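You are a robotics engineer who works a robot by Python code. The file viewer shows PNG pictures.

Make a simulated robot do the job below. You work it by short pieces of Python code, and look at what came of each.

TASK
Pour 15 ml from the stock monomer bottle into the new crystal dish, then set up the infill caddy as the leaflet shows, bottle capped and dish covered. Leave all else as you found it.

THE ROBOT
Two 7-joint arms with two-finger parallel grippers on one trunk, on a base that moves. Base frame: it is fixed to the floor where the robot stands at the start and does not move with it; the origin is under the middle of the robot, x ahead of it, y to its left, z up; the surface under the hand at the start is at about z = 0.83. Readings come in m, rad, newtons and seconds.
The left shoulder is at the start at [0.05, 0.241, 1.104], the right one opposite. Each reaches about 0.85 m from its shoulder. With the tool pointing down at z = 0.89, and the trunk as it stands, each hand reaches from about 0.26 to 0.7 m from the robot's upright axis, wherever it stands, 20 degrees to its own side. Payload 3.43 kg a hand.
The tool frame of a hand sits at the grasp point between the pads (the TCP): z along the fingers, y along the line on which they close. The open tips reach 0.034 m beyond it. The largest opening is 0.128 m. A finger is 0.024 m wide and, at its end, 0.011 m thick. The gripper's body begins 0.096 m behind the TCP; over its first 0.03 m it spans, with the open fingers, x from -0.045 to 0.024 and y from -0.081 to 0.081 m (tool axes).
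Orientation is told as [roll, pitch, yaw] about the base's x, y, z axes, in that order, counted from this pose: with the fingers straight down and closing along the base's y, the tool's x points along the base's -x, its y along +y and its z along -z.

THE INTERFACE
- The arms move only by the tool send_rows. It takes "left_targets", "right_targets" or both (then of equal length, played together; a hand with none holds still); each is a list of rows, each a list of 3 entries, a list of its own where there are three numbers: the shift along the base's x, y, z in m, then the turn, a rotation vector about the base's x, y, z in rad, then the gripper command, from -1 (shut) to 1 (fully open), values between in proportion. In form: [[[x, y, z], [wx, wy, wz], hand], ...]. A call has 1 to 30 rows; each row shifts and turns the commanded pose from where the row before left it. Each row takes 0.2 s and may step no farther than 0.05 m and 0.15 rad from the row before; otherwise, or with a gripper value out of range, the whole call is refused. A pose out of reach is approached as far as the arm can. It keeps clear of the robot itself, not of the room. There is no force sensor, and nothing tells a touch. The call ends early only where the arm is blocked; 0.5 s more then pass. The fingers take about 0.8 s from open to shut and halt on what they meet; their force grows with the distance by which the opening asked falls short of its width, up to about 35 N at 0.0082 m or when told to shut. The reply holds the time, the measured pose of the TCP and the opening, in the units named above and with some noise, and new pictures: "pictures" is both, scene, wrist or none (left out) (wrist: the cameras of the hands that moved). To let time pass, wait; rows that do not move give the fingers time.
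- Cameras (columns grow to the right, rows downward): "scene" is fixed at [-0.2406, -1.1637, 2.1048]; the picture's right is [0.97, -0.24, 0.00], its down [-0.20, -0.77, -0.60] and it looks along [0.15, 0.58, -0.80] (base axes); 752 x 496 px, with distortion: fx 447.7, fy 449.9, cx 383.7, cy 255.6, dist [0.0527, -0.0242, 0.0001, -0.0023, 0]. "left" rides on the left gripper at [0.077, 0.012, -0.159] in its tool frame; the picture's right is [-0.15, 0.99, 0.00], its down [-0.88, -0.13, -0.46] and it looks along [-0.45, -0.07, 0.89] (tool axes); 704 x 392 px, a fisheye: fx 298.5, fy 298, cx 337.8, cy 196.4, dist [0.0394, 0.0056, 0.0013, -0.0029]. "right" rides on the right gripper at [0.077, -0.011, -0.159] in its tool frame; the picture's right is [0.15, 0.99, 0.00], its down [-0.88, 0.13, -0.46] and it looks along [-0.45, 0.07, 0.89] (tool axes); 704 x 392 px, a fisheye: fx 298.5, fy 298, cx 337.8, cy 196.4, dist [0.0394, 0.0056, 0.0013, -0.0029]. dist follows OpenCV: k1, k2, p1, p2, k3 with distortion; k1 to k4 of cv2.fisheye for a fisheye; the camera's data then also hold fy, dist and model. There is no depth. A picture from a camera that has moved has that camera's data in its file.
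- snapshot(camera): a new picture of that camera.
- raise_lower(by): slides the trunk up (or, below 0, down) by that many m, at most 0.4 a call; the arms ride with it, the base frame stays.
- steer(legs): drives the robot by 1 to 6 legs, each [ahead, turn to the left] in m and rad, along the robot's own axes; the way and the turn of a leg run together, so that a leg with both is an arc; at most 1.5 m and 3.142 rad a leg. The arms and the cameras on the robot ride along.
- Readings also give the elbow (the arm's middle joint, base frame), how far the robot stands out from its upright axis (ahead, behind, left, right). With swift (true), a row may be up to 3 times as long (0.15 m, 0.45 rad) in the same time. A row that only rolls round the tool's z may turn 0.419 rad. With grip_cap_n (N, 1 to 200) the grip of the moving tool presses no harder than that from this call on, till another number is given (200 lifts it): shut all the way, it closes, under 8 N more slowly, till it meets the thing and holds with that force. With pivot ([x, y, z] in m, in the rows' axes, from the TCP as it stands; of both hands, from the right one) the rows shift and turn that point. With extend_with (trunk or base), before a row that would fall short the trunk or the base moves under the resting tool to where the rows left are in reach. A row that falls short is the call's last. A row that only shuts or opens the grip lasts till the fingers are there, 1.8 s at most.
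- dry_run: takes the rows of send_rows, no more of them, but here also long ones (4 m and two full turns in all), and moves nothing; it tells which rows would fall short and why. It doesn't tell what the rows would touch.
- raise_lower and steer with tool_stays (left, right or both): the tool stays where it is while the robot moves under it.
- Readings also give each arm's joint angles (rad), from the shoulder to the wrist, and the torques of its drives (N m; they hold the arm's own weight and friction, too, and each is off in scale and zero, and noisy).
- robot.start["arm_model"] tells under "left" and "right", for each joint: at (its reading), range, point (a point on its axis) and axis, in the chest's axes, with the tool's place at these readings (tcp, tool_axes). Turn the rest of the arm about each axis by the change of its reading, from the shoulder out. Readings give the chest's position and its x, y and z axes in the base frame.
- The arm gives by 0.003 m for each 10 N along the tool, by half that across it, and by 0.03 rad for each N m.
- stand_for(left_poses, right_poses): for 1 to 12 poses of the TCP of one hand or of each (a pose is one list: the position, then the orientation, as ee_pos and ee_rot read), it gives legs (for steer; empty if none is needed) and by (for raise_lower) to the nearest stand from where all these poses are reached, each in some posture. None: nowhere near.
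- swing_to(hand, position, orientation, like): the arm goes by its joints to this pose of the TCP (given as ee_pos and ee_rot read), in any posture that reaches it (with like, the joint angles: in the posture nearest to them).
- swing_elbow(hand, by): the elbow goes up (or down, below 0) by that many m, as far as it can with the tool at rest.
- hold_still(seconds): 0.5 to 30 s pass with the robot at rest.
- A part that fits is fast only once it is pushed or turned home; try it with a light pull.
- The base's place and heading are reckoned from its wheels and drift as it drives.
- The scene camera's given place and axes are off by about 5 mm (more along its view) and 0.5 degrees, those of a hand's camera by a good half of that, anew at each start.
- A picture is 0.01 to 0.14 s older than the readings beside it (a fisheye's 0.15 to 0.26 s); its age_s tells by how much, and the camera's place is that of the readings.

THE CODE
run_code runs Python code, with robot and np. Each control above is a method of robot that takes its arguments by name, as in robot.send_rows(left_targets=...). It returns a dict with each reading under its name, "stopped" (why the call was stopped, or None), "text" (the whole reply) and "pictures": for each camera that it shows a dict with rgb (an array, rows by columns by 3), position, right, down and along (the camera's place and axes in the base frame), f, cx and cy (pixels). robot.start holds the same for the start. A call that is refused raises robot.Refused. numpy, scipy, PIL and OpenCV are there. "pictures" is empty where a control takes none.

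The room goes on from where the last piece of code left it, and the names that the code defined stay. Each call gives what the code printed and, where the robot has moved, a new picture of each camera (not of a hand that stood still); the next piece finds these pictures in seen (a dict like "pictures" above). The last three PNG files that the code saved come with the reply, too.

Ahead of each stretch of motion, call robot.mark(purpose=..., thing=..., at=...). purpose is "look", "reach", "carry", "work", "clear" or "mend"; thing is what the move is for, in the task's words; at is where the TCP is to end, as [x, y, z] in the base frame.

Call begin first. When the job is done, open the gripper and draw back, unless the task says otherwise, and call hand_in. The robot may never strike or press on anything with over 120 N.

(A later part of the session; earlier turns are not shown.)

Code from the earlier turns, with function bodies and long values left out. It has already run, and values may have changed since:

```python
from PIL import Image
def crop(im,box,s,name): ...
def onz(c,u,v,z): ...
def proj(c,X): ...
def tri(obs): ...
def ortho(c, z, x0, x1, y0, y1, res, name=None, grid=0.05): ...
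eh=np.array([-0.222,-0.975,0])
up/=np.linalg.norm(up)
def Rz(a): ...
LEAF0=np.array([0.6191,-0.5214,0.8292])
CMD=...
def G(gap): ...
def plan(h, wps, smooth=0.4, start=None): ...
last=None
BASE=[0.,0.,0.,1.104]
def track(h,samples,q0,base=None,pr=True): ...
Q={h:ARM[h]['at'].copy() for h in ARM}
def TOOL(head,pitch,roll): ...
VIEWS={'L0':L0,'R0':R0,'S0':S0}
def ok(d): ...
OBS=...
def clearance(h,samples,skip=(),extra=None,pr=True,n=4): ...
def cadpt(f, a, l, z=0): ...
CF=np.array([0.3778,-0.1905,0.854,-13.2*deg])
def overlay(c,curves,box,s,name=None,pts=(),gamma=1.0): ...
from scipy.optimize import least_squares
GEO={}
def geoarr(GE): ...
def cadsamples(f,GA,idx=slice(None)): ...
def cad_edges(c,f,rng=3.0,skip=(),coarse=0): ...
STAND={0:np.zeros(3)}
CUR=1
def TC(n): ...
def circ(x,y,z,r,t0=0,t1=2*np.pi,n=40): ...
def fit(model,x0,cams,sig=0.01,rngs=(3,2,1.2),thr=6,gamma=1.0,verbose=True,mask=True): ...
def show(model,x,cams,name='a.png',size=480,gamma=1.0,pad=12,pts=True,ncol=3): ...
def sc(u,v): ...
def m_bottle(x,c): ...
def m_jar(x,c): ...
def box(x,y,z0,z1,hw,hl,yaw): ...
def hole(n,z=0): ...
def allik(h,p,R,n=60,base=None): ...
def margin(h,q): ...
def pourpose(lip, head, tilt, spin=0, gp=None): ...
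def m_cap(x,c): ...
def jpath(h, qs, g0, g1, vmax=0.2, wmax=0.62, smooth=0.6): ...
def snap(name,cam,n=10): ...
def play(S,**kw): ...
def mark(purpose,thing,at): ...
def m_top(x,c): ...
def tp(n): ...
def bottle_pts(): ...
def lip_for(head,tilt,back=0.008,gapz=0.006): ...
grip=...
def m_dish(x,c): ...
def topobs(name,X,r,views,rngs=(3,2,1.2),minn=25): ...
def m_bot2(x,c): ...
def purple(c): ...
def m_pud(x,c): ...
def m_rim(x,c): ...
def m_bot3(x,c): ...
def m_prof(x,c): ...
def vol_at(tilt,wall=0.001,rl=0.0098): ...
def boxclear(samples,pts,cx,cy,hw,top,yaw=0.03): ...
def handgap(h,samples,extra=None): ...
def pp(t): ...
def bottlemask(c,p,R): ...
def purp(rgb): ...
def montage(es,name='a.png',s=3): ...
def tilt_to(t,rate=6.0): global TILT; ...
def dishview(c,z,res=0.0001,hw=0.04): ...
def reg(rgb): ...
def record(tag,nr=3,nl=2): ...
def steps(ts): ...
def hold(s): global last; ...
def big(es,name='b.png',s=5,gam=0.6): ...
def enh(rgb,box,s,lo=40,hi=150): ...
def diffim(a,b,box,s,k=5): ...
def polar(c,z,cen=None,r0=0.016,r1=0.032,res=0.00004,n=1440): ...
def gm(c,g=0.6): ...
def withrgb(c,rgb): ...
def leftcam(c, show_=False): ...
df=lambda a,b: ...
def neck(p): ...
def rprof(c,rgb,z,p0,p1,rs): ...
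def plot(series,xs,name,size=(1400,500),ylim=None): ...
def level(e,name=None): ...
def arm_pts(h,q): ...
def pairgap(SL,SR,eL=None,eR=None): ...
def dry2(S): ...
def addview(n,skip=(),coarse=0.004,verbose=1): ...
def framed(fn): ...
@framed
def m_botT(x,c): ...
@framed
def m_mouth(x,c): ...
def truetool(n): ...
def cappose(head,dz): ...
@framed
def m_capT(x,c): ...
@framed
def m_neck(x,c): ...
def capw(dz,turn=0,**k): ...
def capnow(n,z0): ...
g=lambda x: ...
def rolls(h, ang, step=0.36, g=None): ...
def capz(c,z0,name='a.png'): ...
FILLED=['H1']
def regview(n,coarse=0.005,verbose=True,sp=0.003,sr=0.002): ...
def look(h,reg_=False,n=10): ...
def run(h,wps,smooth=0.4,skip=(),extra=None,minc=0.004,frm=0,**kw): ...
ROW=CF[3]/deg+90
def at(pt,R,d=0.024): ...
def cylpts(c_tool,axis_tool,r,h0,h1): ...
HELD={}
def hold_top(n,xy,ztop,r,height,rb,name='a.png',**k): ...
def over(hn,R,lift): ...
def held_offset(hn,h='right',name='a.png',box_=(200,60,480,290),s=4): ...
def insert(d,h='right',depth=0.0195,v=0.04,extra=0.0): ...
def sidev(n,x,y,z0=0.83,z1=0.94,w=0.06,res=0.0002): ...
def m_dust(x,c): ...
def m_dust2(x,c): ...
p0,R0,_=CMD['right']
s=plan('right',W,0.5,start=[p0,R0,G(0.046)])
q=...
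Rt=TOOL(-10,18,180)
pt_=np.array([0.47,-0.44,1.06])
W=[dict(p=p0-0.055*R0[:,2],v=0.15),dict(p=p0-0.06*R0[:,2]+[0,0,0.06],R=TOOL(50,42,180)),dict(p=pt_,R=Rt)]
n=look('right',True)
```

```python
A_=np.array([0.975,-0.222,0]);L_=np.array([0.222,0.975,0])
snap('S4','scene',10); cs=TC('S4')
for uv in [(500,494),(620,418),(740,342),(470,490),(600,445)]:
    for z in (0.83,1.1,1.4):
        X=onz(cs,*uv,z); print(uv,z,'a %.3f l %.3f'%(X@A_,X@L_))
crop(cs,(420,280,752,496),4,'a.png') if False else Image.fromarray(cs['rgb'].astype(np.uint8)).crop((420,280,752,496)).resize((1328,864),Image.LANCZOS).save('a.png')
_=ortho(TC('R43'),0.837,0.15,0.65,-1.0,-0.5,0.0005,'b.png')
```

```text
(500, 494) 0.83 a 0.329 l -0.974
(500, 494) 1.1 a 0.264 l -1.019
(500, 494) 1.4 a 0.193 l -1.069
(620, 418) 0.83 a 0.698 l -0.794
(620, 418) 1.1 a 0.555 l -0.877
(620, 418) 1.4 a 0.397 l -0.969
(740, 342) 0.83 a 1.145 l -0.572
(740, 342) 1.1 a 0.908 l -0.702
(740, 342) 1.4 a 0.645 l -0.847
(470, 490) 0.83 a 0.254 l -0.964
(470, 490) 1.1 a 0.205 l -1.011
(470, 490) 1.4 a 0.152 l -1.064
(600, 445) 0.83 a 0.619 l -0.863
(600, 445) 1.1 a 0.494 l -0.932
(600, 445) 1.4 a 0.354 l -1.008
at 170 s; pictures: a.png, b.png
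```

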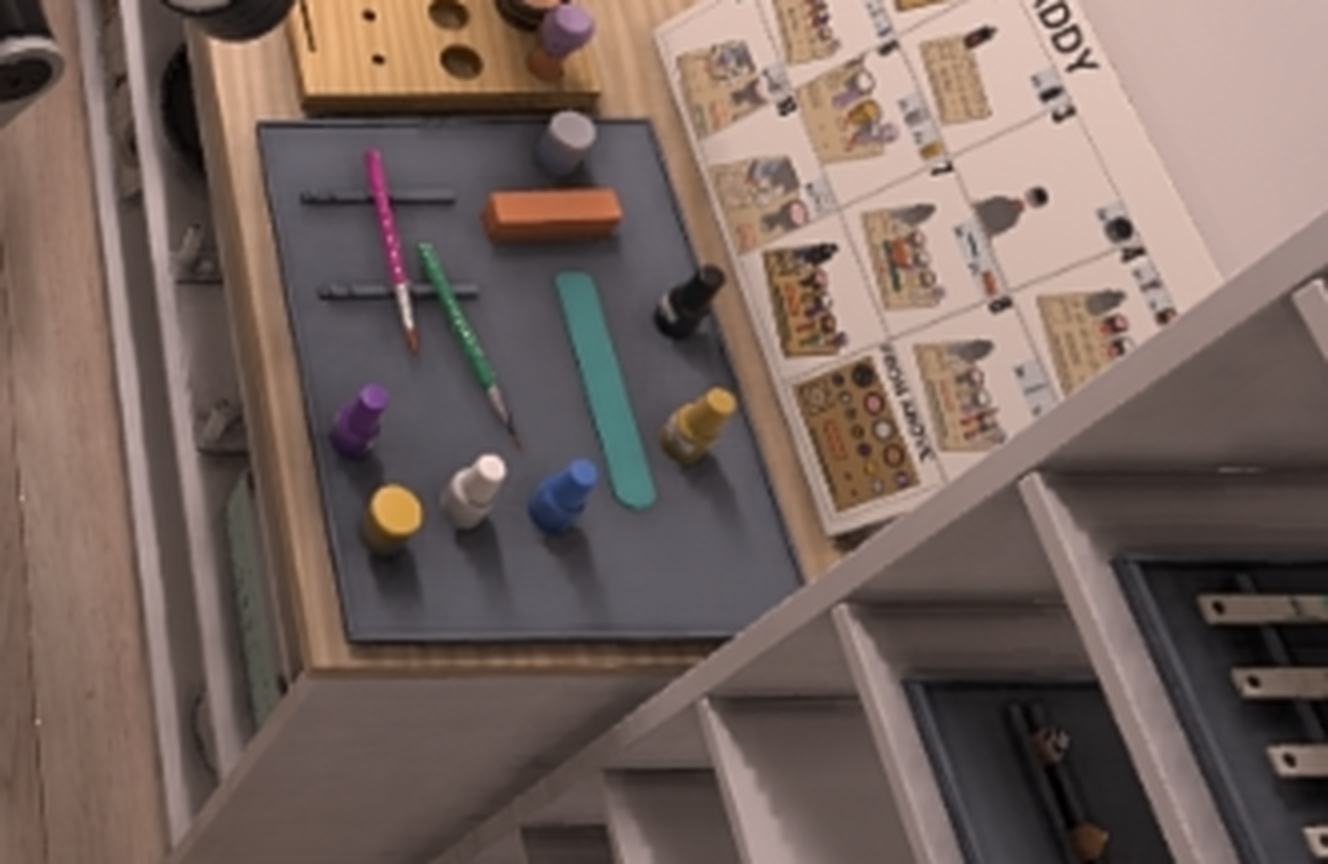

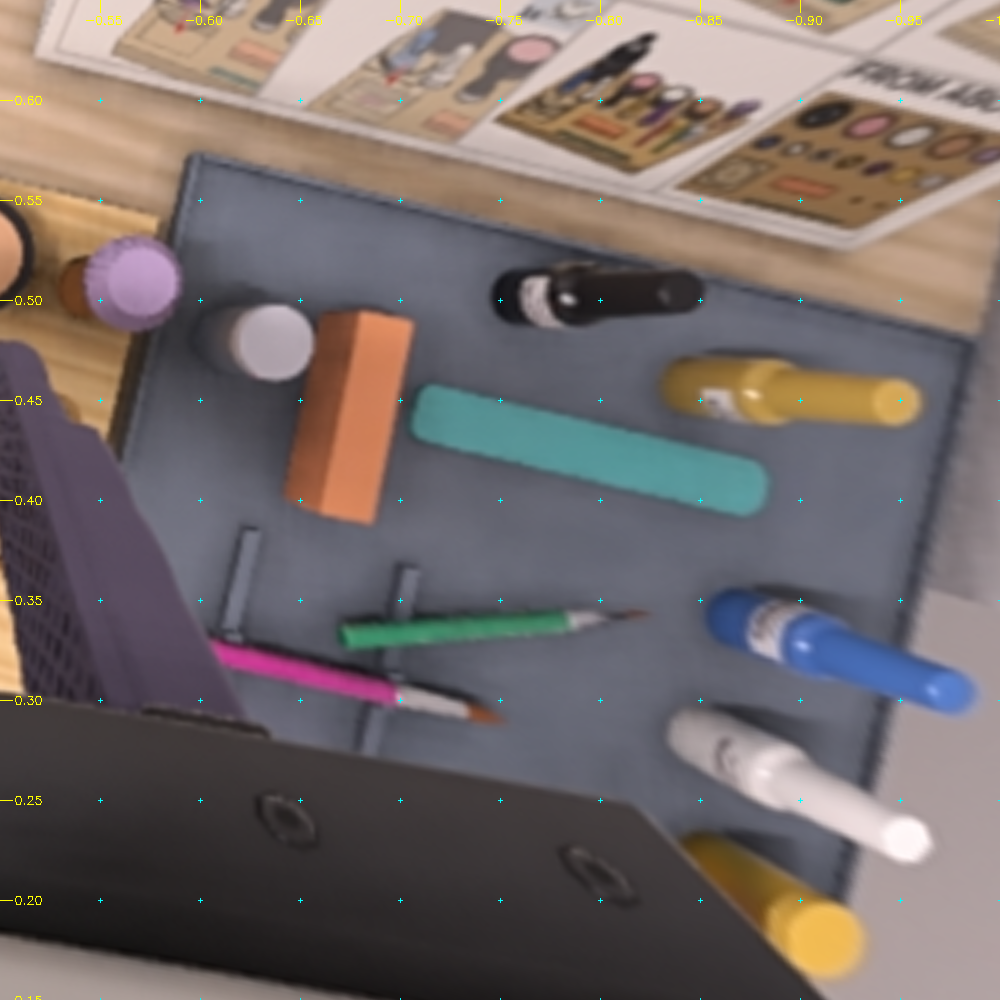

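```python
for uv,z in [((110,340),0.75),((100,385),0.75),((208,440),0.85),((215,480),0.85)]: print(onz(cs,*uv,z).round(2))
print(CF, CUR, BASE)
```

```text
[-0.93 -0.27  0.75]
[-0.95 -0.43  0.75]
[-0.6  -0.71  0.85]
[-0.59 -0.81  0.85]
[ 0.3786 -0.1842  0.859  -0.234 ] 1 [0.0715, 0.0, -0.0021, 1.1057]
at 170 s; pictures: none, as the robot has not moved
```

```python
print(STAND)
def chest(r): 
    ax=np.array(r['chest axes']); return np.array(r['chest position']),np.arctan2(ax[0][1]-ax[1][0],ax[0][0]+ax[1][1])
c0,h0=chest(last)
mark('reach','blue polish',[0.32,-0.77,1.06])
r=robot.steer(legs=[[-0.27,0.0],[0.0,-1.059],[0.181,0.0],[0.16,0.838]]); print(r['text']); last=r
c1,h1=chest(r); print(c0,h0,c1,h1,c1@A_,c1@L_)
```

```text
{0: array([ 0.0022, -0.0003, -0.0022])}
t: 178.2
left_ee_pos: [0.3833, -0.0358, 1.0592]
left_ee_rot: [0.004, 0.21, 2.762]
left_finger_gap: 0.0801
left_joint angles: [1.981, 1.283, -1.269, 2.25, 1.967, -1.878, -2.262]
left_joint torques: [6.4, -4.15, 4.03, -3.01, -0.08, 0.13, 0.11]
left_elbow: [0.2563, 0.24, 1.1544]
right_ee_pos: [0.305, -0.7648, 1.0604]
right_ee_rot: [-0.002, 0.316, 2.76]
right_finger_gap: 0.0456
right_joint angles: [1.611, 1.438, -0.991, 1.936, -1.539, 1.899, 0.648]
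right_joint torques: [4.43, -1.05, 3.83, -1.1, -0.04, -0.42, -0.02]
right_elbow: [-0.004, -0.8095, 1.1188]
trunk travel left (down, up): [-0.277, 0.124]
robot x, y, heading: [0.0029, -0.2526, -0.208]
stands out: [0.44, 0.28, 0.598, 0.609]
chest position: [0.0057, -0.2535, 1.1062]
chest axes: [[0.9784, -0.2068, 0.0003], [0.2068, 0.9784, 0.0001], [-0.0003, 0.0, 1.0]]
[0.0708 0.0004 1.1057] -0.002099996913008168 [ 0.0057 -0.2535  1.1062] -0.20829965422162575 0.0618345 -0.2458971
at 178 s; pictures: scene, right, left
```

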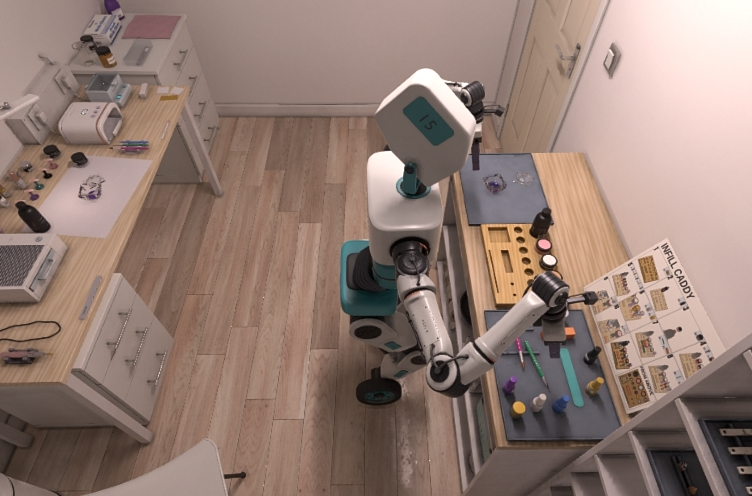

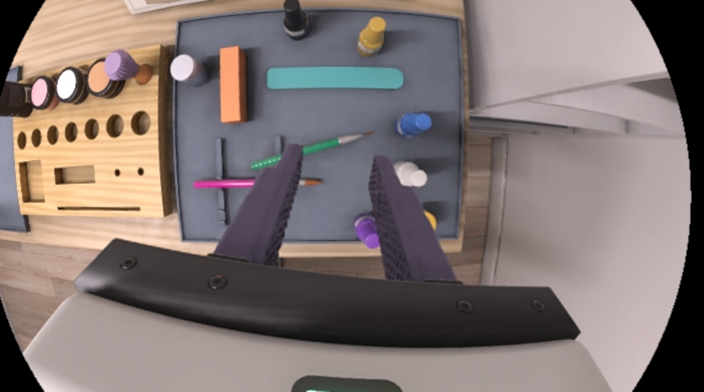

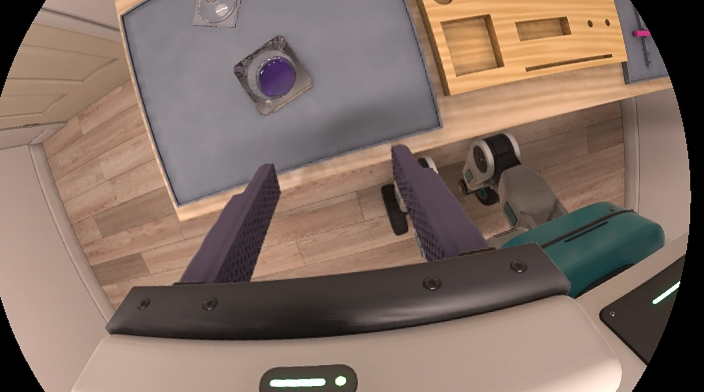

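```python
Rm=Rz(h1-h0)
for h in CMD:
    p,R,g=CMD[h]; CMD[h]=[Rm@(p-c0*[1,1,0])+c1*[1,1,0],Rm@R,g]; Q[h]=np.array(r[h+'_joint angles']); print(h,(np.array(r[h+'_ee_pos'])-CMD[h][0])*1000)
BASE[:]=[c1[0],c1[1],h1,c1[2]]; CUR=2
nR=look('right'); nL=look('left'); print(nR,nL)
GA=geoarr(GEO); CF1=np.array(CF).copy()
for nm in (nR,nL):
    f=np.array(CF).copy(); c=TC(nm)
    for rng,co in ((3,0.02),(2,0.003),(1.3,0)):
        idx,e_,nn=cad_edges(c,f,rng,skip=FILLED,coarse=co)
        rr=least_squares(lambda v:((proj(c,cadsamples(np.array([v[0],v[1],CF[2],v[2]]),GA,idx))-e_)*nn).sum(1)/0.4,[f[0],f[1],f[3]],loss='cauchy',x_scale=0.001); f=np.array([rr.x[0],rr.x[1],CF[2],rr.x[2]])
    print(nm,len(idx),f,(f-CF1)*1000,np.median(np.abs(rr.fun))*0.4, (cadpt(f,0.15,0.2)-cadpt(CF1,0.15,0.2))*1000)
print(GEO)
```

```text
left [-3.9194  1.6358 -0.8   ]
right [-1.2752  1.5034  0.4   ]
R44 L45
R44 185 [ 0.3702 -0.1905  0.859  -0.237 ] [-8.4388 -6.3045  0.     -3.0301] 0.15579217050488253 [-7.9556 -6.8878  0.    ]
L45 86 [ 0.372  -0.1933  0.859  -0.2386] [-6.604  -9.0903  0.     -4.6745] 0.11494393074783008 [-5.8593 -9.9909  0.    ]
{'H1': array([ 0.2053, -0.0428,  0.0301]), 'H2': array([ 0.2054, -0.1176,  0.0279]), 'H3': array([ 0.2054, -0.1864,  0.0279]), 'H4': array([ 0.2054, -0.2553,  0.0279]), 'H5': array([ 0.2055, -0.3142,  0.0148]), 's1': array([ 0.1374, -0.0289,  0.0157]), 's2': array([ 0.1375, -0.0757,  0.0157]), 's3': array([ 0.1376, -0.1227,  0.0158]), 's4': array([ 0.1377, -0.1695,  0.0158]), 's5': array([ 0.1376, -0.2163,  0.0157]), 's6': array([ 0.1377, -0.2632,  0.0169]), 's7': array([ 0.1376, -0.3101,  0.0168]), 'b1': array([ 0.0707, -0.2643,  0.0053]), 'b2': array([ 0.0709, -0.3072,  0.0051]), 'sq': array([ 0.0637, -0.0499,  0.0363,  0.0363]), 'buf': array([ 0.0708, -0.1695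,  0.0136,  0.0484]), 'slot': array([ 0.018 , -0.2093,  0.0026,  0.0905])}
at 178 s; pictures: none, as the robot has not moved
```

```python
for h in CMD: CMD[h][0]=CMD[h][0]+[-0.0015,0.0021,0]
BASE[0]-=0.001; BASE[1]+=0.0015
fn=np.array([0.3708,-0.1912,CF[2],-0.2375]); dy_=fn[3]-CF1[3]; o=np.array([0.45,-0.38,0])
def T12(p): 
    p=np.array(p,float); z=p[2] if len(p)>2 else 0; q=Rz(dy_)@(np.array([p[0]-CF1[0],p[1]-CF1[1],0]))+[fn[0],fn[1],z]; return q
t_=T12(o)-o; st12=np.array([t_[0],t_[1],dy_])
s0=STAND[0]; STAND[0]=np.array([*(T12(o+[s0[0],s0[1],0])-o)[:2],s0[2]+dy_]); STAND[1]=st12; STAND[-1]=st12
CF[:]=fn
for k,(x,y,r_,zt) in list(OBS.items()): q=T12([x,y]); OBS[k]=(q[0],q[1],r_,zt)
LEAF0=T12(LEAF0); eh=Rz(dy_)@eh; up=Rz(dy_)@up; nL=Rz(dy_)@nL
ROW=90+np.degrees(CF[3]); AH=np.degrees(CF[3]); A_=np.array([np.cos(CF[3]),np.sin(CF[3]),0]); L_=np.array([-np.sin(CF[3]),np.cos(CF[3]),0]); Z_=np.array([0,0,1.])
OBS['shelf1']=(*T12([0.56*0.975-0.87*0.222+0.07,-0.56*0.222-0.87*0.975-0.115])[:2],0.13,2.0)
OBS['shelf2']=(*T12([0.56*0.975-0.87*0.222+0.20,-0.56*0.222-0.87*0.975-0.15])[:2],0.13,2.0)
regview('R44'); regview('L45'); print(ROW,{k:np.round(v,3) for k,v in OBS.items()})
_=ortho(TC('R44'),0.837,0.15,0.60,-0.97,-0.52,0.0005,'a.png')
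_=ortho(TC('S4'),0.837,0.15,0.60,-0.97,-0.52,0.0005,'b.png')
```

```text
Traceback (most recent call last):
  File "code109", line 10, in <module>
    LEAF0=T12(LEAF0); eh=Rz(dy_)@eh; up=Rz(dy_)@up; nL=Rz(dy_)@nL
                                                       ~~~~~~~^~~
numpy._core._exceptions._UFuncNoLoopError: ufunc 'matmul' did not contain a loop with signature matching types (dtype('float64'), dtype('<U3')) -> None
at 178 s; pictures: none, as the robot has not moved
```

```python
nL=np.cross(eh,up); nL/=np.linalg.norm(nL); nL*=-np.sign(nL[0]); print(LEAF0,eh,up,nL)
ROW=90+np.degrees(CF[3]); AH=np.degrees(CF[3]); A_=np.array([np.cos(CF[3]),np.sin(CF[3]),0]); L_=np.array([-np.sin(CF[3]),np.cos(CF[3]),0]); Z_=np.array([0,0,1.])
OBS['shelf1']=(*T12([0.56*0.975-0.87*0.222+0.07,-0.56*0.222-0.87*0.975-0.115])[:2],0.13,2.0)
OBS['shelf2']=(*T12([0.56*0.975-0.87*0.222+0.20,-0.56*0.222-0.87*0.975-0.15])[:2],0.13,2.0)
regview('R44'); regview('L45'); print(ROW,{k:np.round(v,3).tolist() for k,v in OBS.items()})
_=ortho(TC('R44'),0.837,0.15,0.60,-0.97,-0.52,0.0005,'a.png')
_=ortho(TC('S4'),0.837,0.15,0.60,-0.97,-0.52,0.0005,'b.png')
```

```text
[ 0.6101 -0.5292  0.8292] [-0.2254 -0.9742  0.    ] [ 0.4845 -0.1121  0.8676] [-0.8453  0.1956  0.4973]
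R44 reg 187 [ 0.7  0.9 -1.2 -0.7 -0.2 -0.4] med px 0.11
L45 reg 85 [-1.3  1.9 -0.1  0.3  0.   1. ] med px 0.12
76.39225236564295 {'dish': [0.505, -0.014, 0.046, 0.879], 'lid': [0.643, -0.003, 0.047, 0.865], 'wsmall': [0.468, -0.624, 0.017, 0.885], 'black': [0.487, -0.772, 0.015, 0.905], 'gold': [0.445, -0.852, 0.015, 0.905], 'blue': [0.33, -0.875, 0.015, 0.905], 'white': [0.273, -0.857, 0.015, 0.905], 'purple': [0.218, -0.791, 0.015, 0.905], 'ysmall': [0.205, -0.856, 0.017, 0.885], 'bottle': [0.56, -0.282, 0.029, 0.976], 'pjar': [0.543, -0.354, 0.027, 0.889], 'wjar': [0.527, -0.421, 0.027, 0.889], 'ojar': [0.51, -0.488, 0.027, 0.889], 'dust': [0.497, -0.545, 0.019, 0.932], 'shelf1': [0.412, -1.095, 0.13, 2.0], 'shelf2': [0.542, -1.13, 0.13, 2.0]}
at 178 s; pictures: a.png, b.png
```

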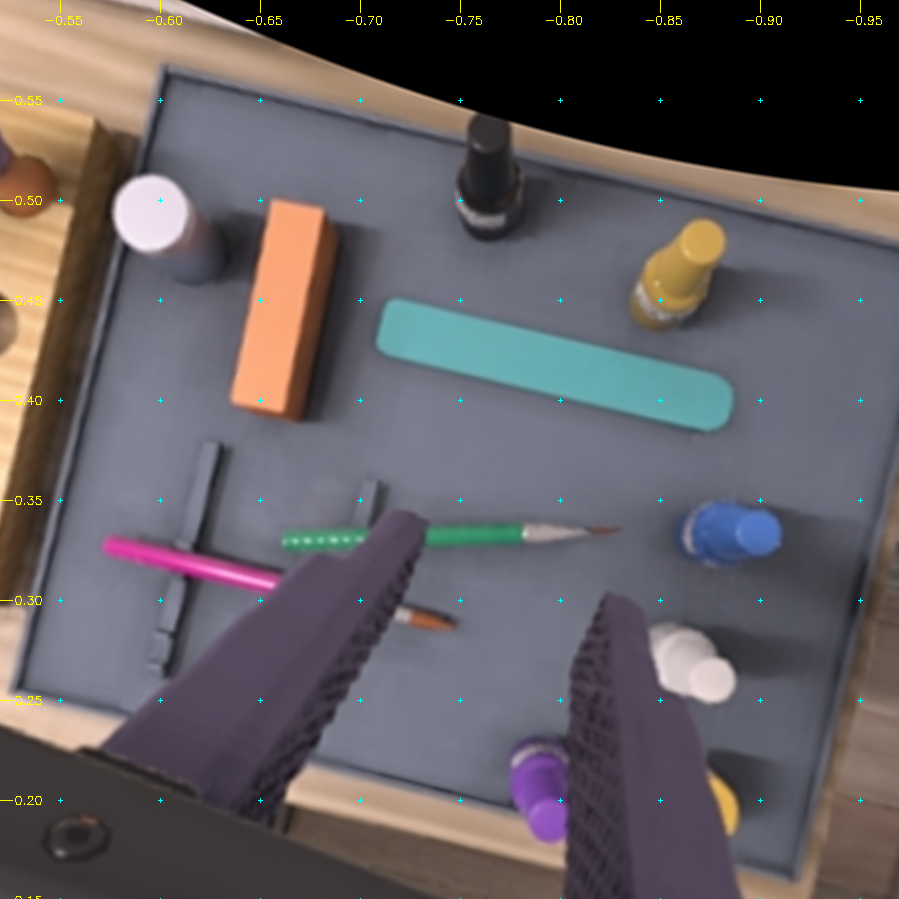

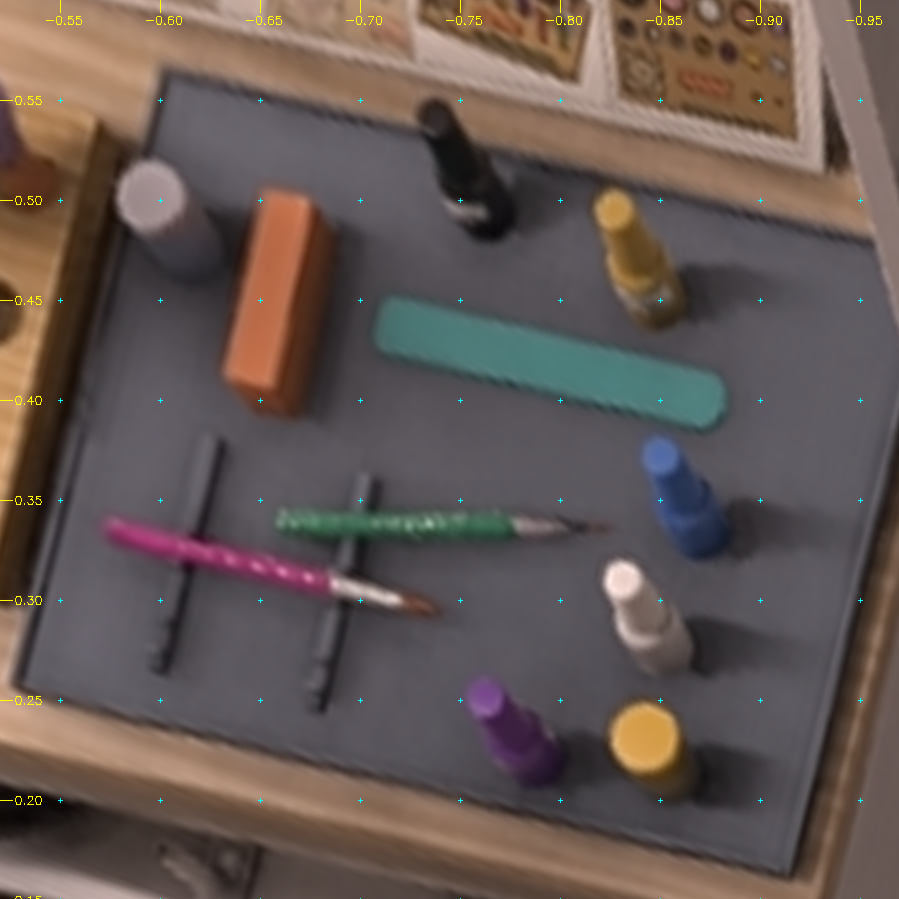

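```python
def o2p(n,x,y): return proj(TC(n),np.array([[x,y,0.837]]))[0]
def oi(i,j,x1=0.60,y1=-0.52,res=0.0005): return (x1-j*res,y1-i*res)
tops={'blue':{'R44':(759,531),'S4':(660,454)},'white':{'R44':(712,680),'S4':(623,579)},'gold':{'R44':(703,241),'S4':(614,209)},'purple':{'R44':(551,819),'S4':(487,696)},'black':{'R44':(488,131),'S4':(435,117)},'wsmall':{'R44':(152,211),'S4':(152,194)},'ysmall':{'S4':(645,737)}}
t43={'blue':(948,691),'white':(905,838),'gold':(897,402),'black':(682,291),'wsmall':(274,342),'ysmall':(825,938)}
TOP={}
for k,v in tops.items():
    obs=[(TC(n),*o2p(n,*oi(*ij))) for n,ij in v.items()]
    if k in t43:
        q=T12([0.65-t43[k][1]*0.0005,-0.5-t43[k][0]*0.0005]); obs.append((TC('R43'),*o2p('R43',q[0],q[1])))
    res=tri(obs); TOP[k]=res[0] if isinstance(res,tuple) else res; print(k,res)
```

```text
blue (array([ 0.333 , -0.8706,  0.9178]), [array([-0.7,  0.4]), array([-0.1,  0.2]), array([ 0.5, -0.3])])
white (array([ 0.2744, -0.8528,  0.9177]), [array([-0.1, -0.2]), array([-0.2,  0. ]), array([ 0.2, -0. ])])
gold (array([ 0.4477, -0.8489,  0.9185]), [array([-0.1,  0.3]), array([ 0., -0.]), array([ 0.1, -0.1])])
purple (array([ 0.2195, -0.7892,  0.9188]), [array([ 0.3, -0.2]), array([-0.1, -0.1])])
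black (array([ 0.4917, -0.7644,  0.9176]), [array([0.5, 0.2]), array([ 0.1, -0.2]), array([-0.1,  0. ])])
wsmall (array([ 0.4721, -0.6184,  0.8884]), [array([0.3, 0.3]), array([-0.2, -0.2]), array([ 0.4, -0.7])])
ysmall (array([ 0.2118, -0.8557,  0.8888]), [array([-0., -0.]), array([ 0., -0.])])
at 178 s; pictures: none, as the robot has not moved
```

```python
for k,X in TOP.items(): OBS[k]=(X[0],X[1],0.017 if 'small' in k else 0.015,0.889 if 'small' in k else 0.918)
Image.fromarray(np.hstack([sidev(n,*TOP[k][:2],0.81,0.94) for n,k in [('R43','white'),('R43','gold'),('R43','blue'),('R43','wsmall'),('R44','wsmall')]])).save('a.png')
```

```text
at 178 s; pictures: a.png
```

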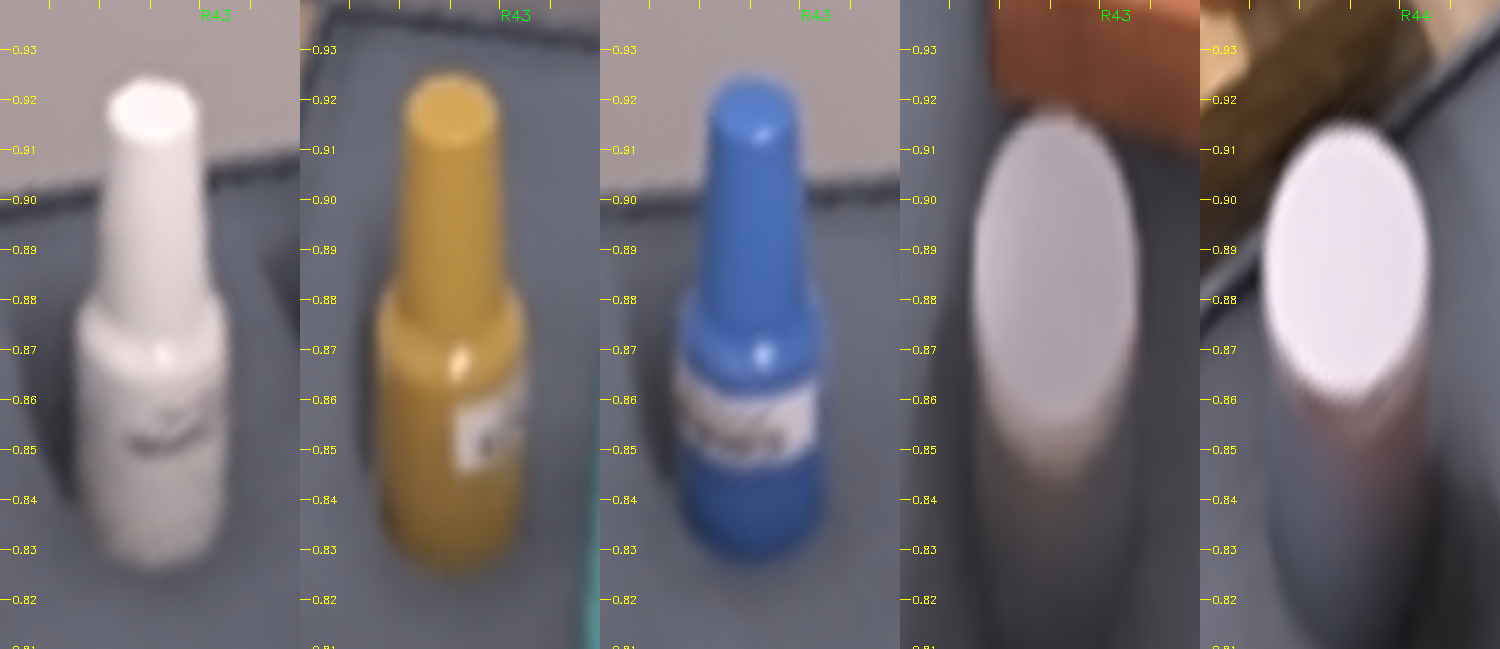

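```python
from scipy.spatial import ConvexHull
ZM=0.837
POL=dict(h=0.081,rt=0.009,r=0.0148,body=[(0.0,0.0128),(0.001,0.014),(0.003,0.0148),(0.037,0.0148),(0.040,0.0138)],cap=[(0.043,0.011),(0.081,0.009)])
def revframe(upv):
    upv=upv/np.linalg.norm(upv); e1=np.cross([0,1.,0],upv); e1/=np.linalg.norm(e1); return np.stack([e1,np.cross(upv,e1),upv],1)
def outline(c,top,upv,S,part='body',occ='cap',step=0.0022):
    F=revframe(upv); ph=np.linspace(0,2*np.pi,120,endpoint=False)
    def pts(pr): return np.vstack([np.stack([r*np.cos(ph),r*np.sin(ph),0*ph+h-S['h']],1) for h,r in pr])
    B=pts(S[part]); hv=ConvexHull(proj(c,B@F.T+top)).vertices; Lp=B[np.r_[hv,hv[0]]]
    uv=proj(c,Lp@F.T+top); s=np.r_[0,np.cumsum(np.linalg.norm(np.diff(uv,axis=0),axis=1))]; t=np.arange(0,s[-1],2.5)
    Lp=np.stack([np.interp(t,s,Lp[:,i]) for i in range(3)],1); keep=np.ones(len(t),bool)
    if occ:
        hc=ConvexHull(proj(c,pts(S[occ])@F.T+top)); uv=proj(c,Lp@F.T+top); keep=(uv@hc.equations[:,:2].T+hc.equations[:,2]).max(1)>2.0
    segs=np.split(np.arange(len(t)),np.where(np.diff(keep.astype(int))!=0)[0]+1)
    return [Lp[i] for i in segs if keep[i[0]] and len(i)>2]
def revmodel(c,top,upv,S,occ='cap'):
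    O=outline(c,np.array(top),np.array(upv),S,occ=occ)
    def m(x,c_):
        F=revframe(np.array([x[3],x[4],1.])); T=np.array(x[:3])
        return [circ(0,0,0,x[5])@F.T+T]+[(o*[x[6]/S['r'],x[6]/S['r'],1])@F.T+T for o in O]
    return m
def revfit(n,top,upv,S,sig=(.004,.004,1e-4,.03,.03,.0004,.0003),name='a.png',rngs=(4,2.5,1.5),occ='cap',thr=5,gamma=0.8,size=520):
    c=TC(n); x=np.array([*top,upv[0]/upv[2],upv[1]/upv[2],S['rt'],S['r']])
    x[:2]=fit(m_top,[*top,S['rt']],[c],sig=[.004,.004,1e-5,.0005],rngs=(6,3,1.5),verbose=False,thr=thr,gamma=gamma)[:2] if S.get('pre',False) else x[:2]
    for it in range(2):
        m=revmodel(c,x[:3],[x[3],x[4],1.],S,occ); x=fit(m,x,[c],sig=np.array(sig),rngs=rngs if it==0 else rngs[1:],verbose=it==1,thr=thr,gamma=gamma)
    if name: show(m,x,[c],name,size=size,pad=22,gamma=gamma)
    return x
PP=14
HD={'blue':(-15,0,'s1'),'white':(-20,48,'s2'),'black':(-5,45,'s3'),'gold':(-15,42,'s4'),'purple':(-25,40,'s5')}
for k,(h1_,h2_,hn) in HD.items():
    R1=TOOL(h1_,PP,180);R2=TOOL(h2_,PP,180); p1=at([*TOP[k][:2],0.9],R1); p2=at([*hole(hn)[:2],0.901],R2)
    print(k); clearance('right',[[p1,R1,G(0.04)]],skip=(k,),n=3); clearance('right',[[p2,R2,G(0.034)]],n=3)
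    q,_,_=track('right',plan('right',[dict(p=p1,R=R1)]),Q['right']); q,_,_=track('right',plan('right',[dict(p=p1+[0,0,.1]),dict(p=p2+[0,0,.1],R=R2),dict(p=p2)],start=[p1,R1,0]),q)
```

```text
blue
right clear: white 0.032@0, shelf1 0.051@0, desk 0.054@0
right clear: bottle 0.020@0, pjar 0.054@0, desk 0.055@0
right err 0.0000 margin 0.15 minelbz 1.11 q [ 1.39  1.51 -1.24  1.63 -1.62  1.49  0.17] elbow [-0.02 -0.81  1.11]
right err 0.0000 margin 0.21 minelbz 1.11 q [ 1.82 -0.06 -1.72  1.36 -1.52  1.38  1.22] elbow [ 0.3  -0.52  1.18]
white
right clear: ysmall 0.030@0, blue 0.035@0, purple 0.040@0
right clear: bottle 0.021@0, pjar 0.025@0, desk 0.055@0
right err 0.0000 margin 0.14 minelbz 1.11 q [ 1.37  1.71 -1.24  1.86 -1.58  1.45  0.3 ] elbow [-0.08 -0.8   1.12]
right err 0.0000 margin 0.19 minelbz 1.11 q [ 1.7   0.2  -1.58  1.52 -1.52  1.36  0.28] elbow [ 0.29 -0.6   1.14]
black
right clear: gold 0.038@0, desk 0.054@0, leaflet 0.070@0
right clear: pjar 0.012@0, wjar 0.036@0, desk 0.055@0
right err 0.0000 margin 0.13 minelbz 1.10 q [ 1.51  0.99 -1.33  1.35 -1.7   1.51  0.22] elbow [ 0.13 -0.78  1.1 ]
right err 0.0000 margin 0.32 minelbz 1.11 q [ 1.73  0.35 -1.62  1.65 -1.49  1.33  0.31] elbow [ 0.27 -0.64  1.15]
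gold
right clear: shelf1 0.039@0, black 0.044@0, desk 0.054@0
right clear: wjar 0.013@0, pjar 0.040@0, ojar 0.052@0
right err 0.0000 margin 0.14 minelbz 1.10 q [ 1.48  1.13 -1.29  1.3  -1.71  1.52  0.2 ] elbow [ 0.09 -0.8   1.1 ]
right err 0.0000 margin 0.28 minelbz 1.10 q [ 1.72  0.49 -1.61  1.75 -1.51  1.35  0.33] elbow [ 0.25 -0.68  1.15]
purple
right clear: ysmall 0.017@0, white 0.048@0, desk 0.054@0
right clear: ojar 0.023@0, wjar 0.025@0, desk 0.055@0
right err 0.0000 margin 0.14 minelbz 1.12 q [ 1.38  1.9  -1.25  2.2  -1.57  1.43  0.55] elbow [-0.14 -0.77  1.13]
right err 0.0000 margin 0.15 minelbz 1.11 q [ 1.61  0.62 -1.47  1.82 -1.58  1.45  0.3 ] elbow [ 0.23 -0.71  1.12]
at 178 s; pictures: none, as the robot has not moved
```

```python
def pol_pose(k): 
    R=TOOL(HD[k][0],PP,180); return at([*TOP[k][:2],0.900],R),R
def pre_measure(k,S=POL,ztop=0.918,occ='cap',**kw):
    n=look('right',False); x=revfit(n,[*TOP[k][:2],ztop],[0,0,1.],S,sig=(.004,.004,1e-4,1e-4,1e-4,.0004,.0003),occ=occ,**kw); p,R=truetool(n)
    v=R.T@(np.array([x[0],x[1],ztop-S.get('gd',0.018)])-p); print('grip point in tool mm',(v*1000).round(1)); return x,v,R
k='blue'; p1,R1=pol_pose(k); mark('reach','blue polish',p1)
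run('right',[dict(p=p1+[0,0,0.05],R=R1,g=G(0.04)),dict(p=p1,v=0.12)],0.5,skip=(k,))
x,v,R=pre_measure(k)
```

```text
right clear: white 0.032@7, shelf1 0.051@5, desk 0.054@7, gold 0.078@7
right t 180.2 pos [ 0.3274 -0.8699  0.924 ] err [ 0.0488 -0.8427  0.7129] roterr [0.0001 0.0003 0.0032] gap 0.0411 q [ 1.32  1.51 -1.16  1.63 -1.62  1.49  0.17] elb [-0.02 -0.81  1.1 ]
fit [ 0.3321 -0.872   0.918   0.      0.      0.0088  0.0148] +- [0.1 0.1 0.1 0.1 0.1 0.1 0.1] n [69] med px 0.32
grip point in tool mm [ 0.9  1.4 24.6]
at 180 s; pictures: scene, right, a.png
```

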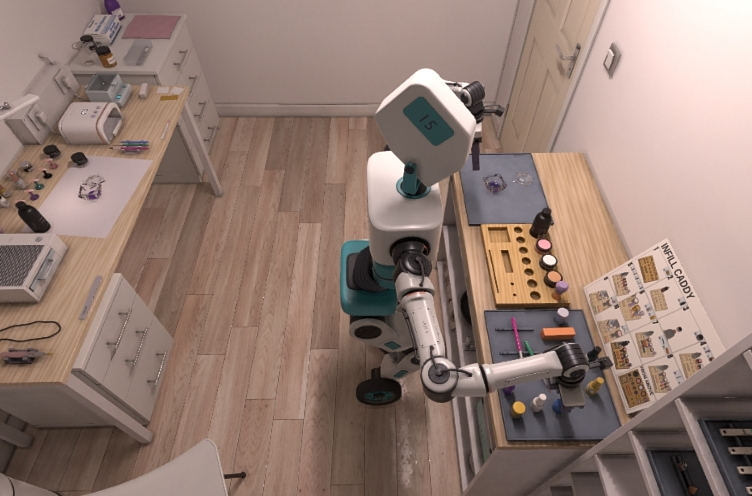

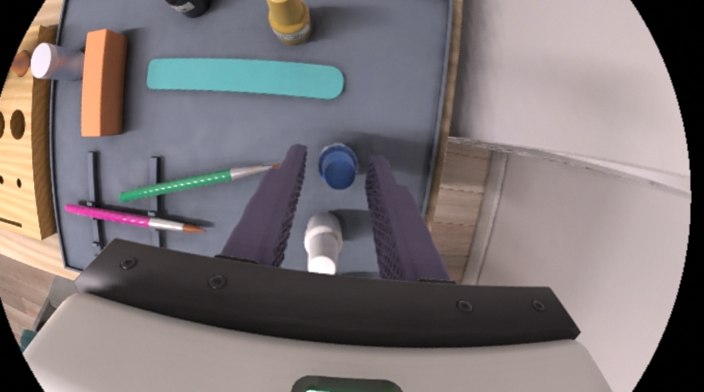

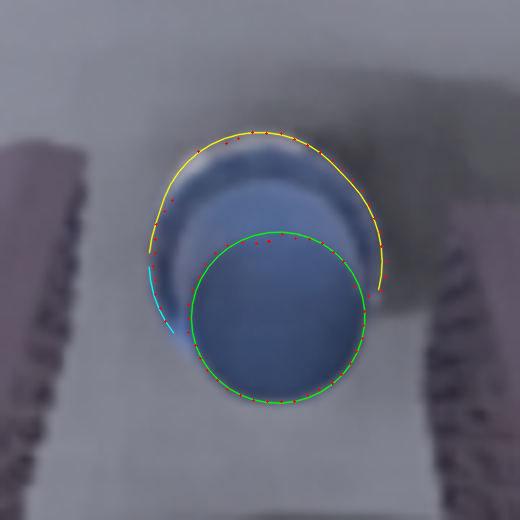

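```python
def close_on(v,h='right',cap=20,use=(0,1,0)):
    p,R,g=CMD[h]; sh=R@(np.array(v)*use); sh[2]=0
    if np.linalg.norm(sh)>0.0008: play({h:[[p+sh,R,g],[p+sh,R,-1]]},grip_cap_n=cap)
    else: grip(h,-1,grip_cap_n=cap)
def set_held(n,x,S):
    p,R=truetool(n); u=np.array([x[3],x[4],1.]); u/=np.linalg.norm(u)
    HELD.update(top=R.T@(x[:3]-p),up=R.T@u,h=S['h'],r=S['r'],rt=S['rt'],zg=VIEWS[n]['cmd'][0][2],zt=p[2]); HELD['pts']=cylpts(HELD['top'],HELD['up'],S['r'],-S['h'],0)
    print('in hand top',(HELD['top']*1000).round(1),'base',((HELD['top']-S['h']*HELD['up'])*1000).round(1))
close_on(v)
n=look('right'); x2=revfit(n,x[:3],[0,0,1.],POL); set_held(n,x2,POL)
```

```text
right t 182.2 pos [ 0.3268 -0.8707  0.924 ] err [-0.1815 -0.2631  0.7129] roterr [0.0001 0.0003 0.0032] gap 0.0199 q [ 1.32  1.51 -1.15  1.62 -1.62  1.49  0.16] elb [-0.02 -0.81  1.1 ]
fit [ 0.3337 -0.8712  0.918   0.0182  0.0358  0.0087  0.0145] +- [0.1 0.1 0.1 6.  4.5 0.1 0.3] n [43] med px 0.21
in hand top [ 5.  -0.4  7. ] base [-15.3   2.8  85.3]
at 182 s; pictures: scene, right, a.png
```

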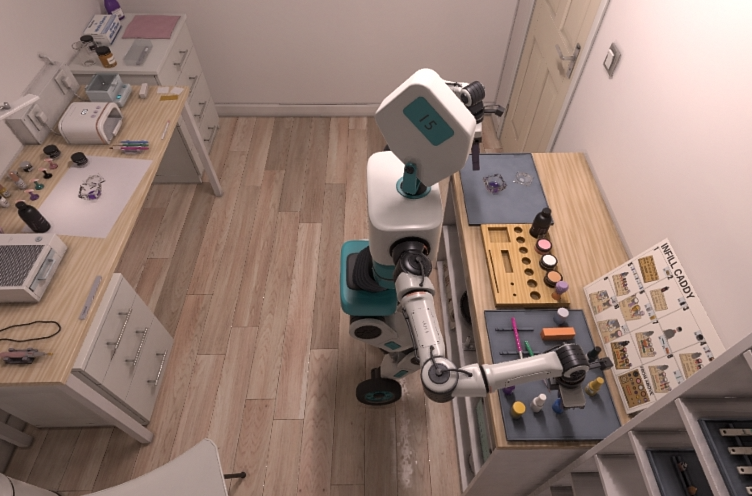

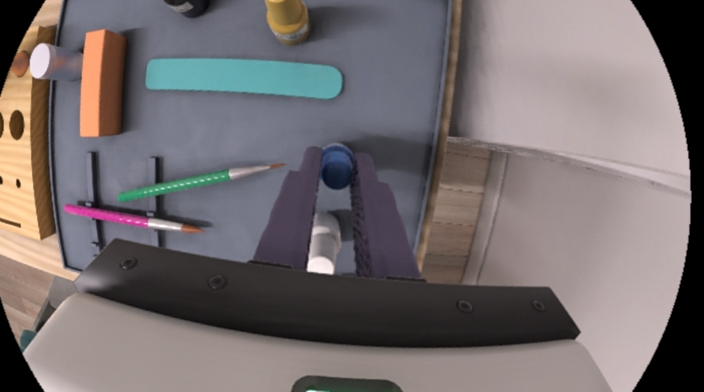

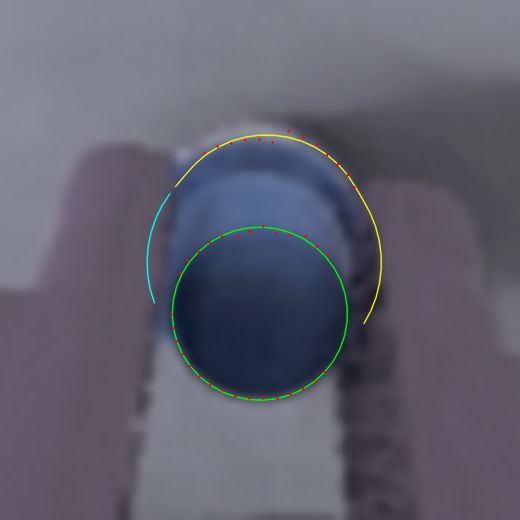

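```python
x2[3:5]=0; set_held(n,x2,POL)
def carry_to(k,thing,head,hn,pitch=PP,zc=None,via=None,minc=0.006,hl=0.028):
    R2=TOOL(head,pitch,180); ph=over(hn,R2,hl); p0=CMD['right'][0]; OBS.pop(k,None)
    zc=zc or p0[2]+0.10
    W=[dict(p=[p0[0],p0[1],zc-0.015],v=0.18)]+(via or [])+[dict(p=np.r_[ph[:2],zc-0.02],R=R2,v=0.25),dict(p=ph,v=0.13)]
    mark('carry',thing,ph-[0,0,hl-0.003]); run('right',W,0.5,extra=HELD['pts'],frm=2,minc=minc)
pS1=hole('s1')
carry_to('blue','blue polish',0,'s1',via=[dict(p=[0.42,-0.55,1.02],v=0.25)])
d=held_offset('s1',box_=(260,100,420,230),s=6)
```

```text
in hand top [ 5.  -0.4  7. ] base [-14.7  -0.4  85.6]
right clear: bottle 0.021@16, white 0.032@0, desk 0.033@17, dust 0.033@8
right t 186.7 pos [ 0.4919 -0.2514  0.952 ] err [ 0.7441  0.5957 -0.2871] roterr [ 0.0039 -0.0007 -0.0006] gap 0.0199 q [ 1.7  -0.06 -1.48  1.35 -1.69  1.59  1.2 ] elb [ 0.31 -0.53  1.15]
R48 reg 92 [-2.1 -0.2 -1.1  1.2 -0.5 -0.2] med px 0.10
hole - base mm [ 1.3 -0.6 -5.7] lean [ 0.0022 -0.003 ]
at 187 s; pictures: scene, right, a.png
```

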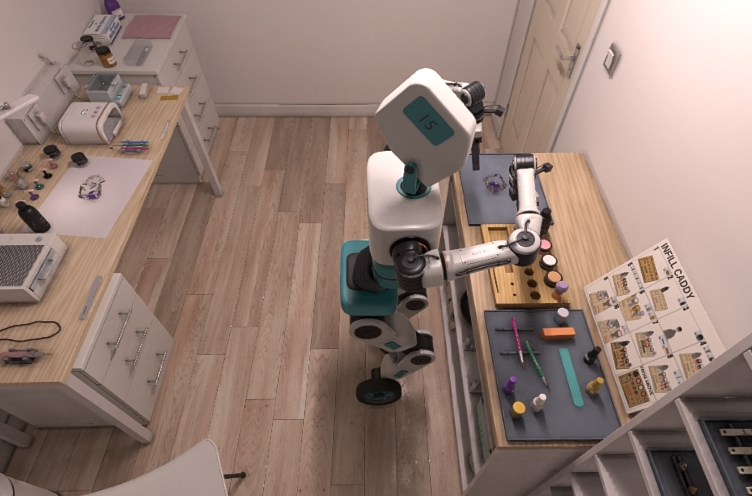

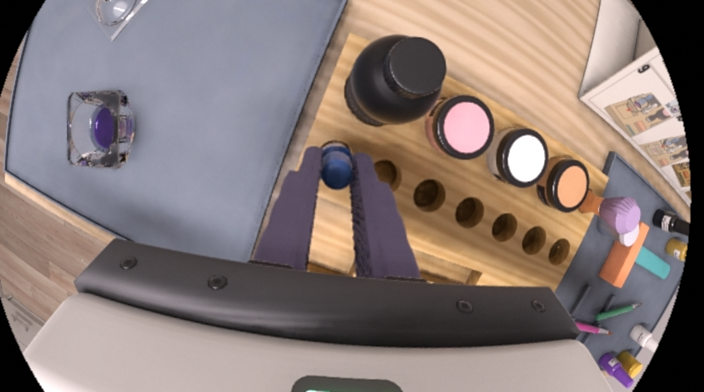

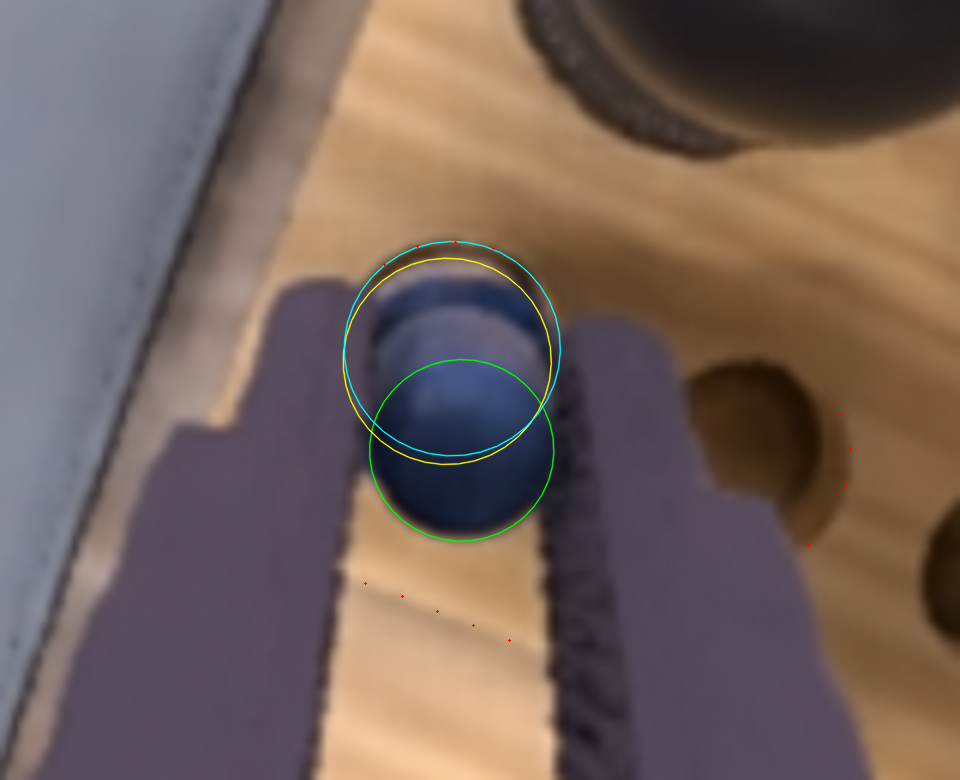

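```python
def seat_check(hn,name='a.png',box_=(260,100,420,230),s=4):
    n=look('right',True); c=TC(n); p,R=truetool(n); top=p+R@HELD['top']; H=hole(hn)
    x=fit(m_top,[*top,HELD['rt']],[c],sig=[.003,.003,1e-5,.0004],rngs=(3,2,1.2),verbose=False,thr=4,gamma=0.8)
    print('top moved in hand mm',((x[:3]-top)*1000).round(1),'top-hole',((x[:2]-H[:2])*1000).round(1),'base below caddy top mm %.1f'%((H[2]-top[2]+HELD['h'])*1000))
    overlay(c,[circ(*x[:4]),circ(*H,GEO[hn][2])],box_,s,name,gamma=0.8)
print(insert(d)); seat_check('s1')
```

```text
right t 188.5 pos [ 0.4939 -0.2526  0.9264] err [ 1.4184  0.0427 -0.6976] roterr [ 0.0039  0.0013 -0.0006] gap 0.0199 q [ 1.66 -0.05 -1.51  1.36 -1.73  1.55  1.21] elb [ 0.31 -0.53  1.13]
torque change [0.5 0.1 0.5 0.1 0.  0.1 0. ]
-0.0006975960324944186
R49 reg 85 [-1.1  0.4 -0.8  2.6 -0.  -1.9] med px 0.09
top moved in hand mm [ 0.1 -0.  -0. ] top-hole [0.3 0.1] base below caddy top mm 19.8
at 189 s; pictures: scene, right, a.png
```

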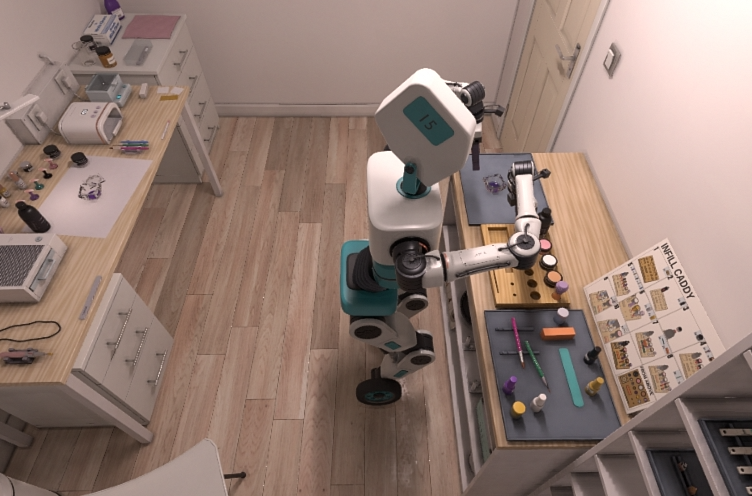

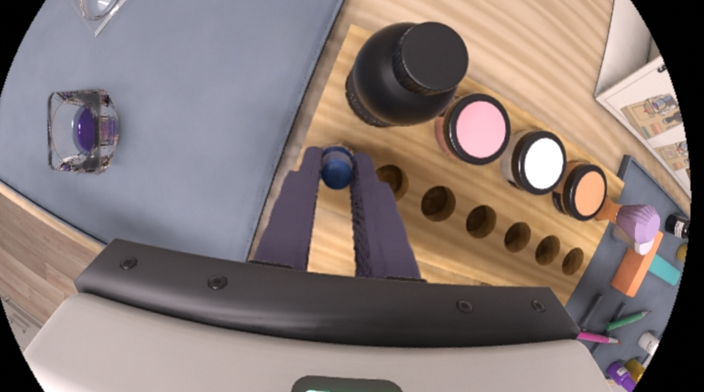

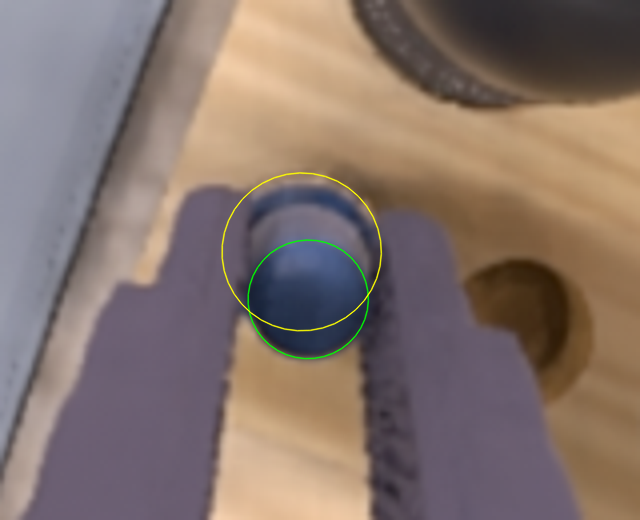

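```python
def release_to(kprev,thing_prev,hn,p1,R1,thing,gopen=0.036,gnext=0.04,zc=0.995,skip=(),r_=0.011,zt=0.92,via=None,minc=0.005):
    FILLED.append(hn); OBS[kprev]=(*hole(hn)[:2],r_,zt); p0=CMD['right'][0]
    W=[dict(p=[p0[0],p0[1],zc-0.01],v=0.18)]+(via or [])+[dict(p=[p1[0],p1[1],zc-0.01],R=R1,g=G(gnext),v=0.25),dict(p=p1,v=0.13)]
    s=plan('right',W,0.5,start=[p0,CMD['right'][1],G(gopen)])
    if clearance('right',[[p0,CMD['right'][1],G(gopen)]]+s,skip=skip)<minc: raise RuntimeError('too close (nothing moved)')
    mark('clear',thing_prev,W[0]['p']); grip('right',G(gopen))
    mark('reach',thing,p1); run('right',W,0.5,skip=skip,minc=minc)
k='white'; p1,R1=pol_pose(k)
release_to('blue','blue polish','s1',p1,R1,'white polish',skip=(k,),via=[dict(p=[0.40,-0.53,1.0],v=0.25)])
x,v,R=pre_measure(k)
```

```text
right clear: blue 0.005@2, bottle 0.019@0, ysmall 0.030@20, purple 0.040@20
Traceback (most recent call last):
  File "code118", line 9, in <module>
    release_to('blue','blue polish','s1',p1,R1,'white polish',skip=(k,),via=[dict(p=[0.40,-0.53,1.0],v=0.25)])
    ~~~~~~~~~~^^^^^^^^^^^^^^^^^^^^^^^^^^^^^^^^^^^^^^^^^^^^^^^^^^^^^^^^^^^^^^^^^^^^^^^^^^^^^^^^^^^^^^^^^^^^^^^^
  File "code118", line 5, in release_to
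    if clearance('right',[[p0,CMD['right'][1],G(gopen)]]+s,skip=skip)<minc: raise RuntimeError('too close (nothing moved)')
                                                                            ^^^^^^^^^^^^^^^^^^^^^^^^^^^^^^^^^^^^^^^^^^^^^^^
RuntimeError: too close (nothing moved)
at 189 s; pictures: none, as the robot has not moved
```

```python
release_to('blue','blue polish','s1',p1,R1,'white polish',gopen=0.04,zc=1.01,skip=(k,),via=[dict(p=[0.40,-0.53,1.0],v=0.25)])
x,v,R=pre_measure(k)
```

```text
right clear: blue 0.008@1, bottle 0.019@0, ysmall 0.030@21, purple 0.040@21
right t 189.3 pos [ 0.4941 -0.2527  0.9265] err [ 1.6184 -0.0573 -0.5976] roterr [ 0.0029 -0.0007  0.0023] gap 0.0401 q [ 1.66 -0.05 -1.51  1.36 -1.73  1.55  1.2 ] elb [ 0.31 -0.53  1.14]
right clear: blue 0.008@0, bottle 0.019@0, ysmall 0.030@20, purple 0.040@20
right t 194.0 pos [ 0.2705 -0.8516  0.9219] err [ 1.5925 -0.8266 -1.3871] roterr [ 0.0013 -0.0022 -0.002 ] gap 0.0401 q [ 1.49  1.7  -1.35  1.86 -1.59  1.47  0.3 ] elb [-0.08 -0.8   1.11]
fit [ 0.275  -0.8547  0.918   0.      0.      0.0089  0.0148] +- [0.1 0.1 0.1 0.1 0.1 0.1 0.1] n [70] med px 0.25
grip point in tool mm [ 0.7  0.4 22. ]
at 194 s; pictures: scene, right, a.png
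```

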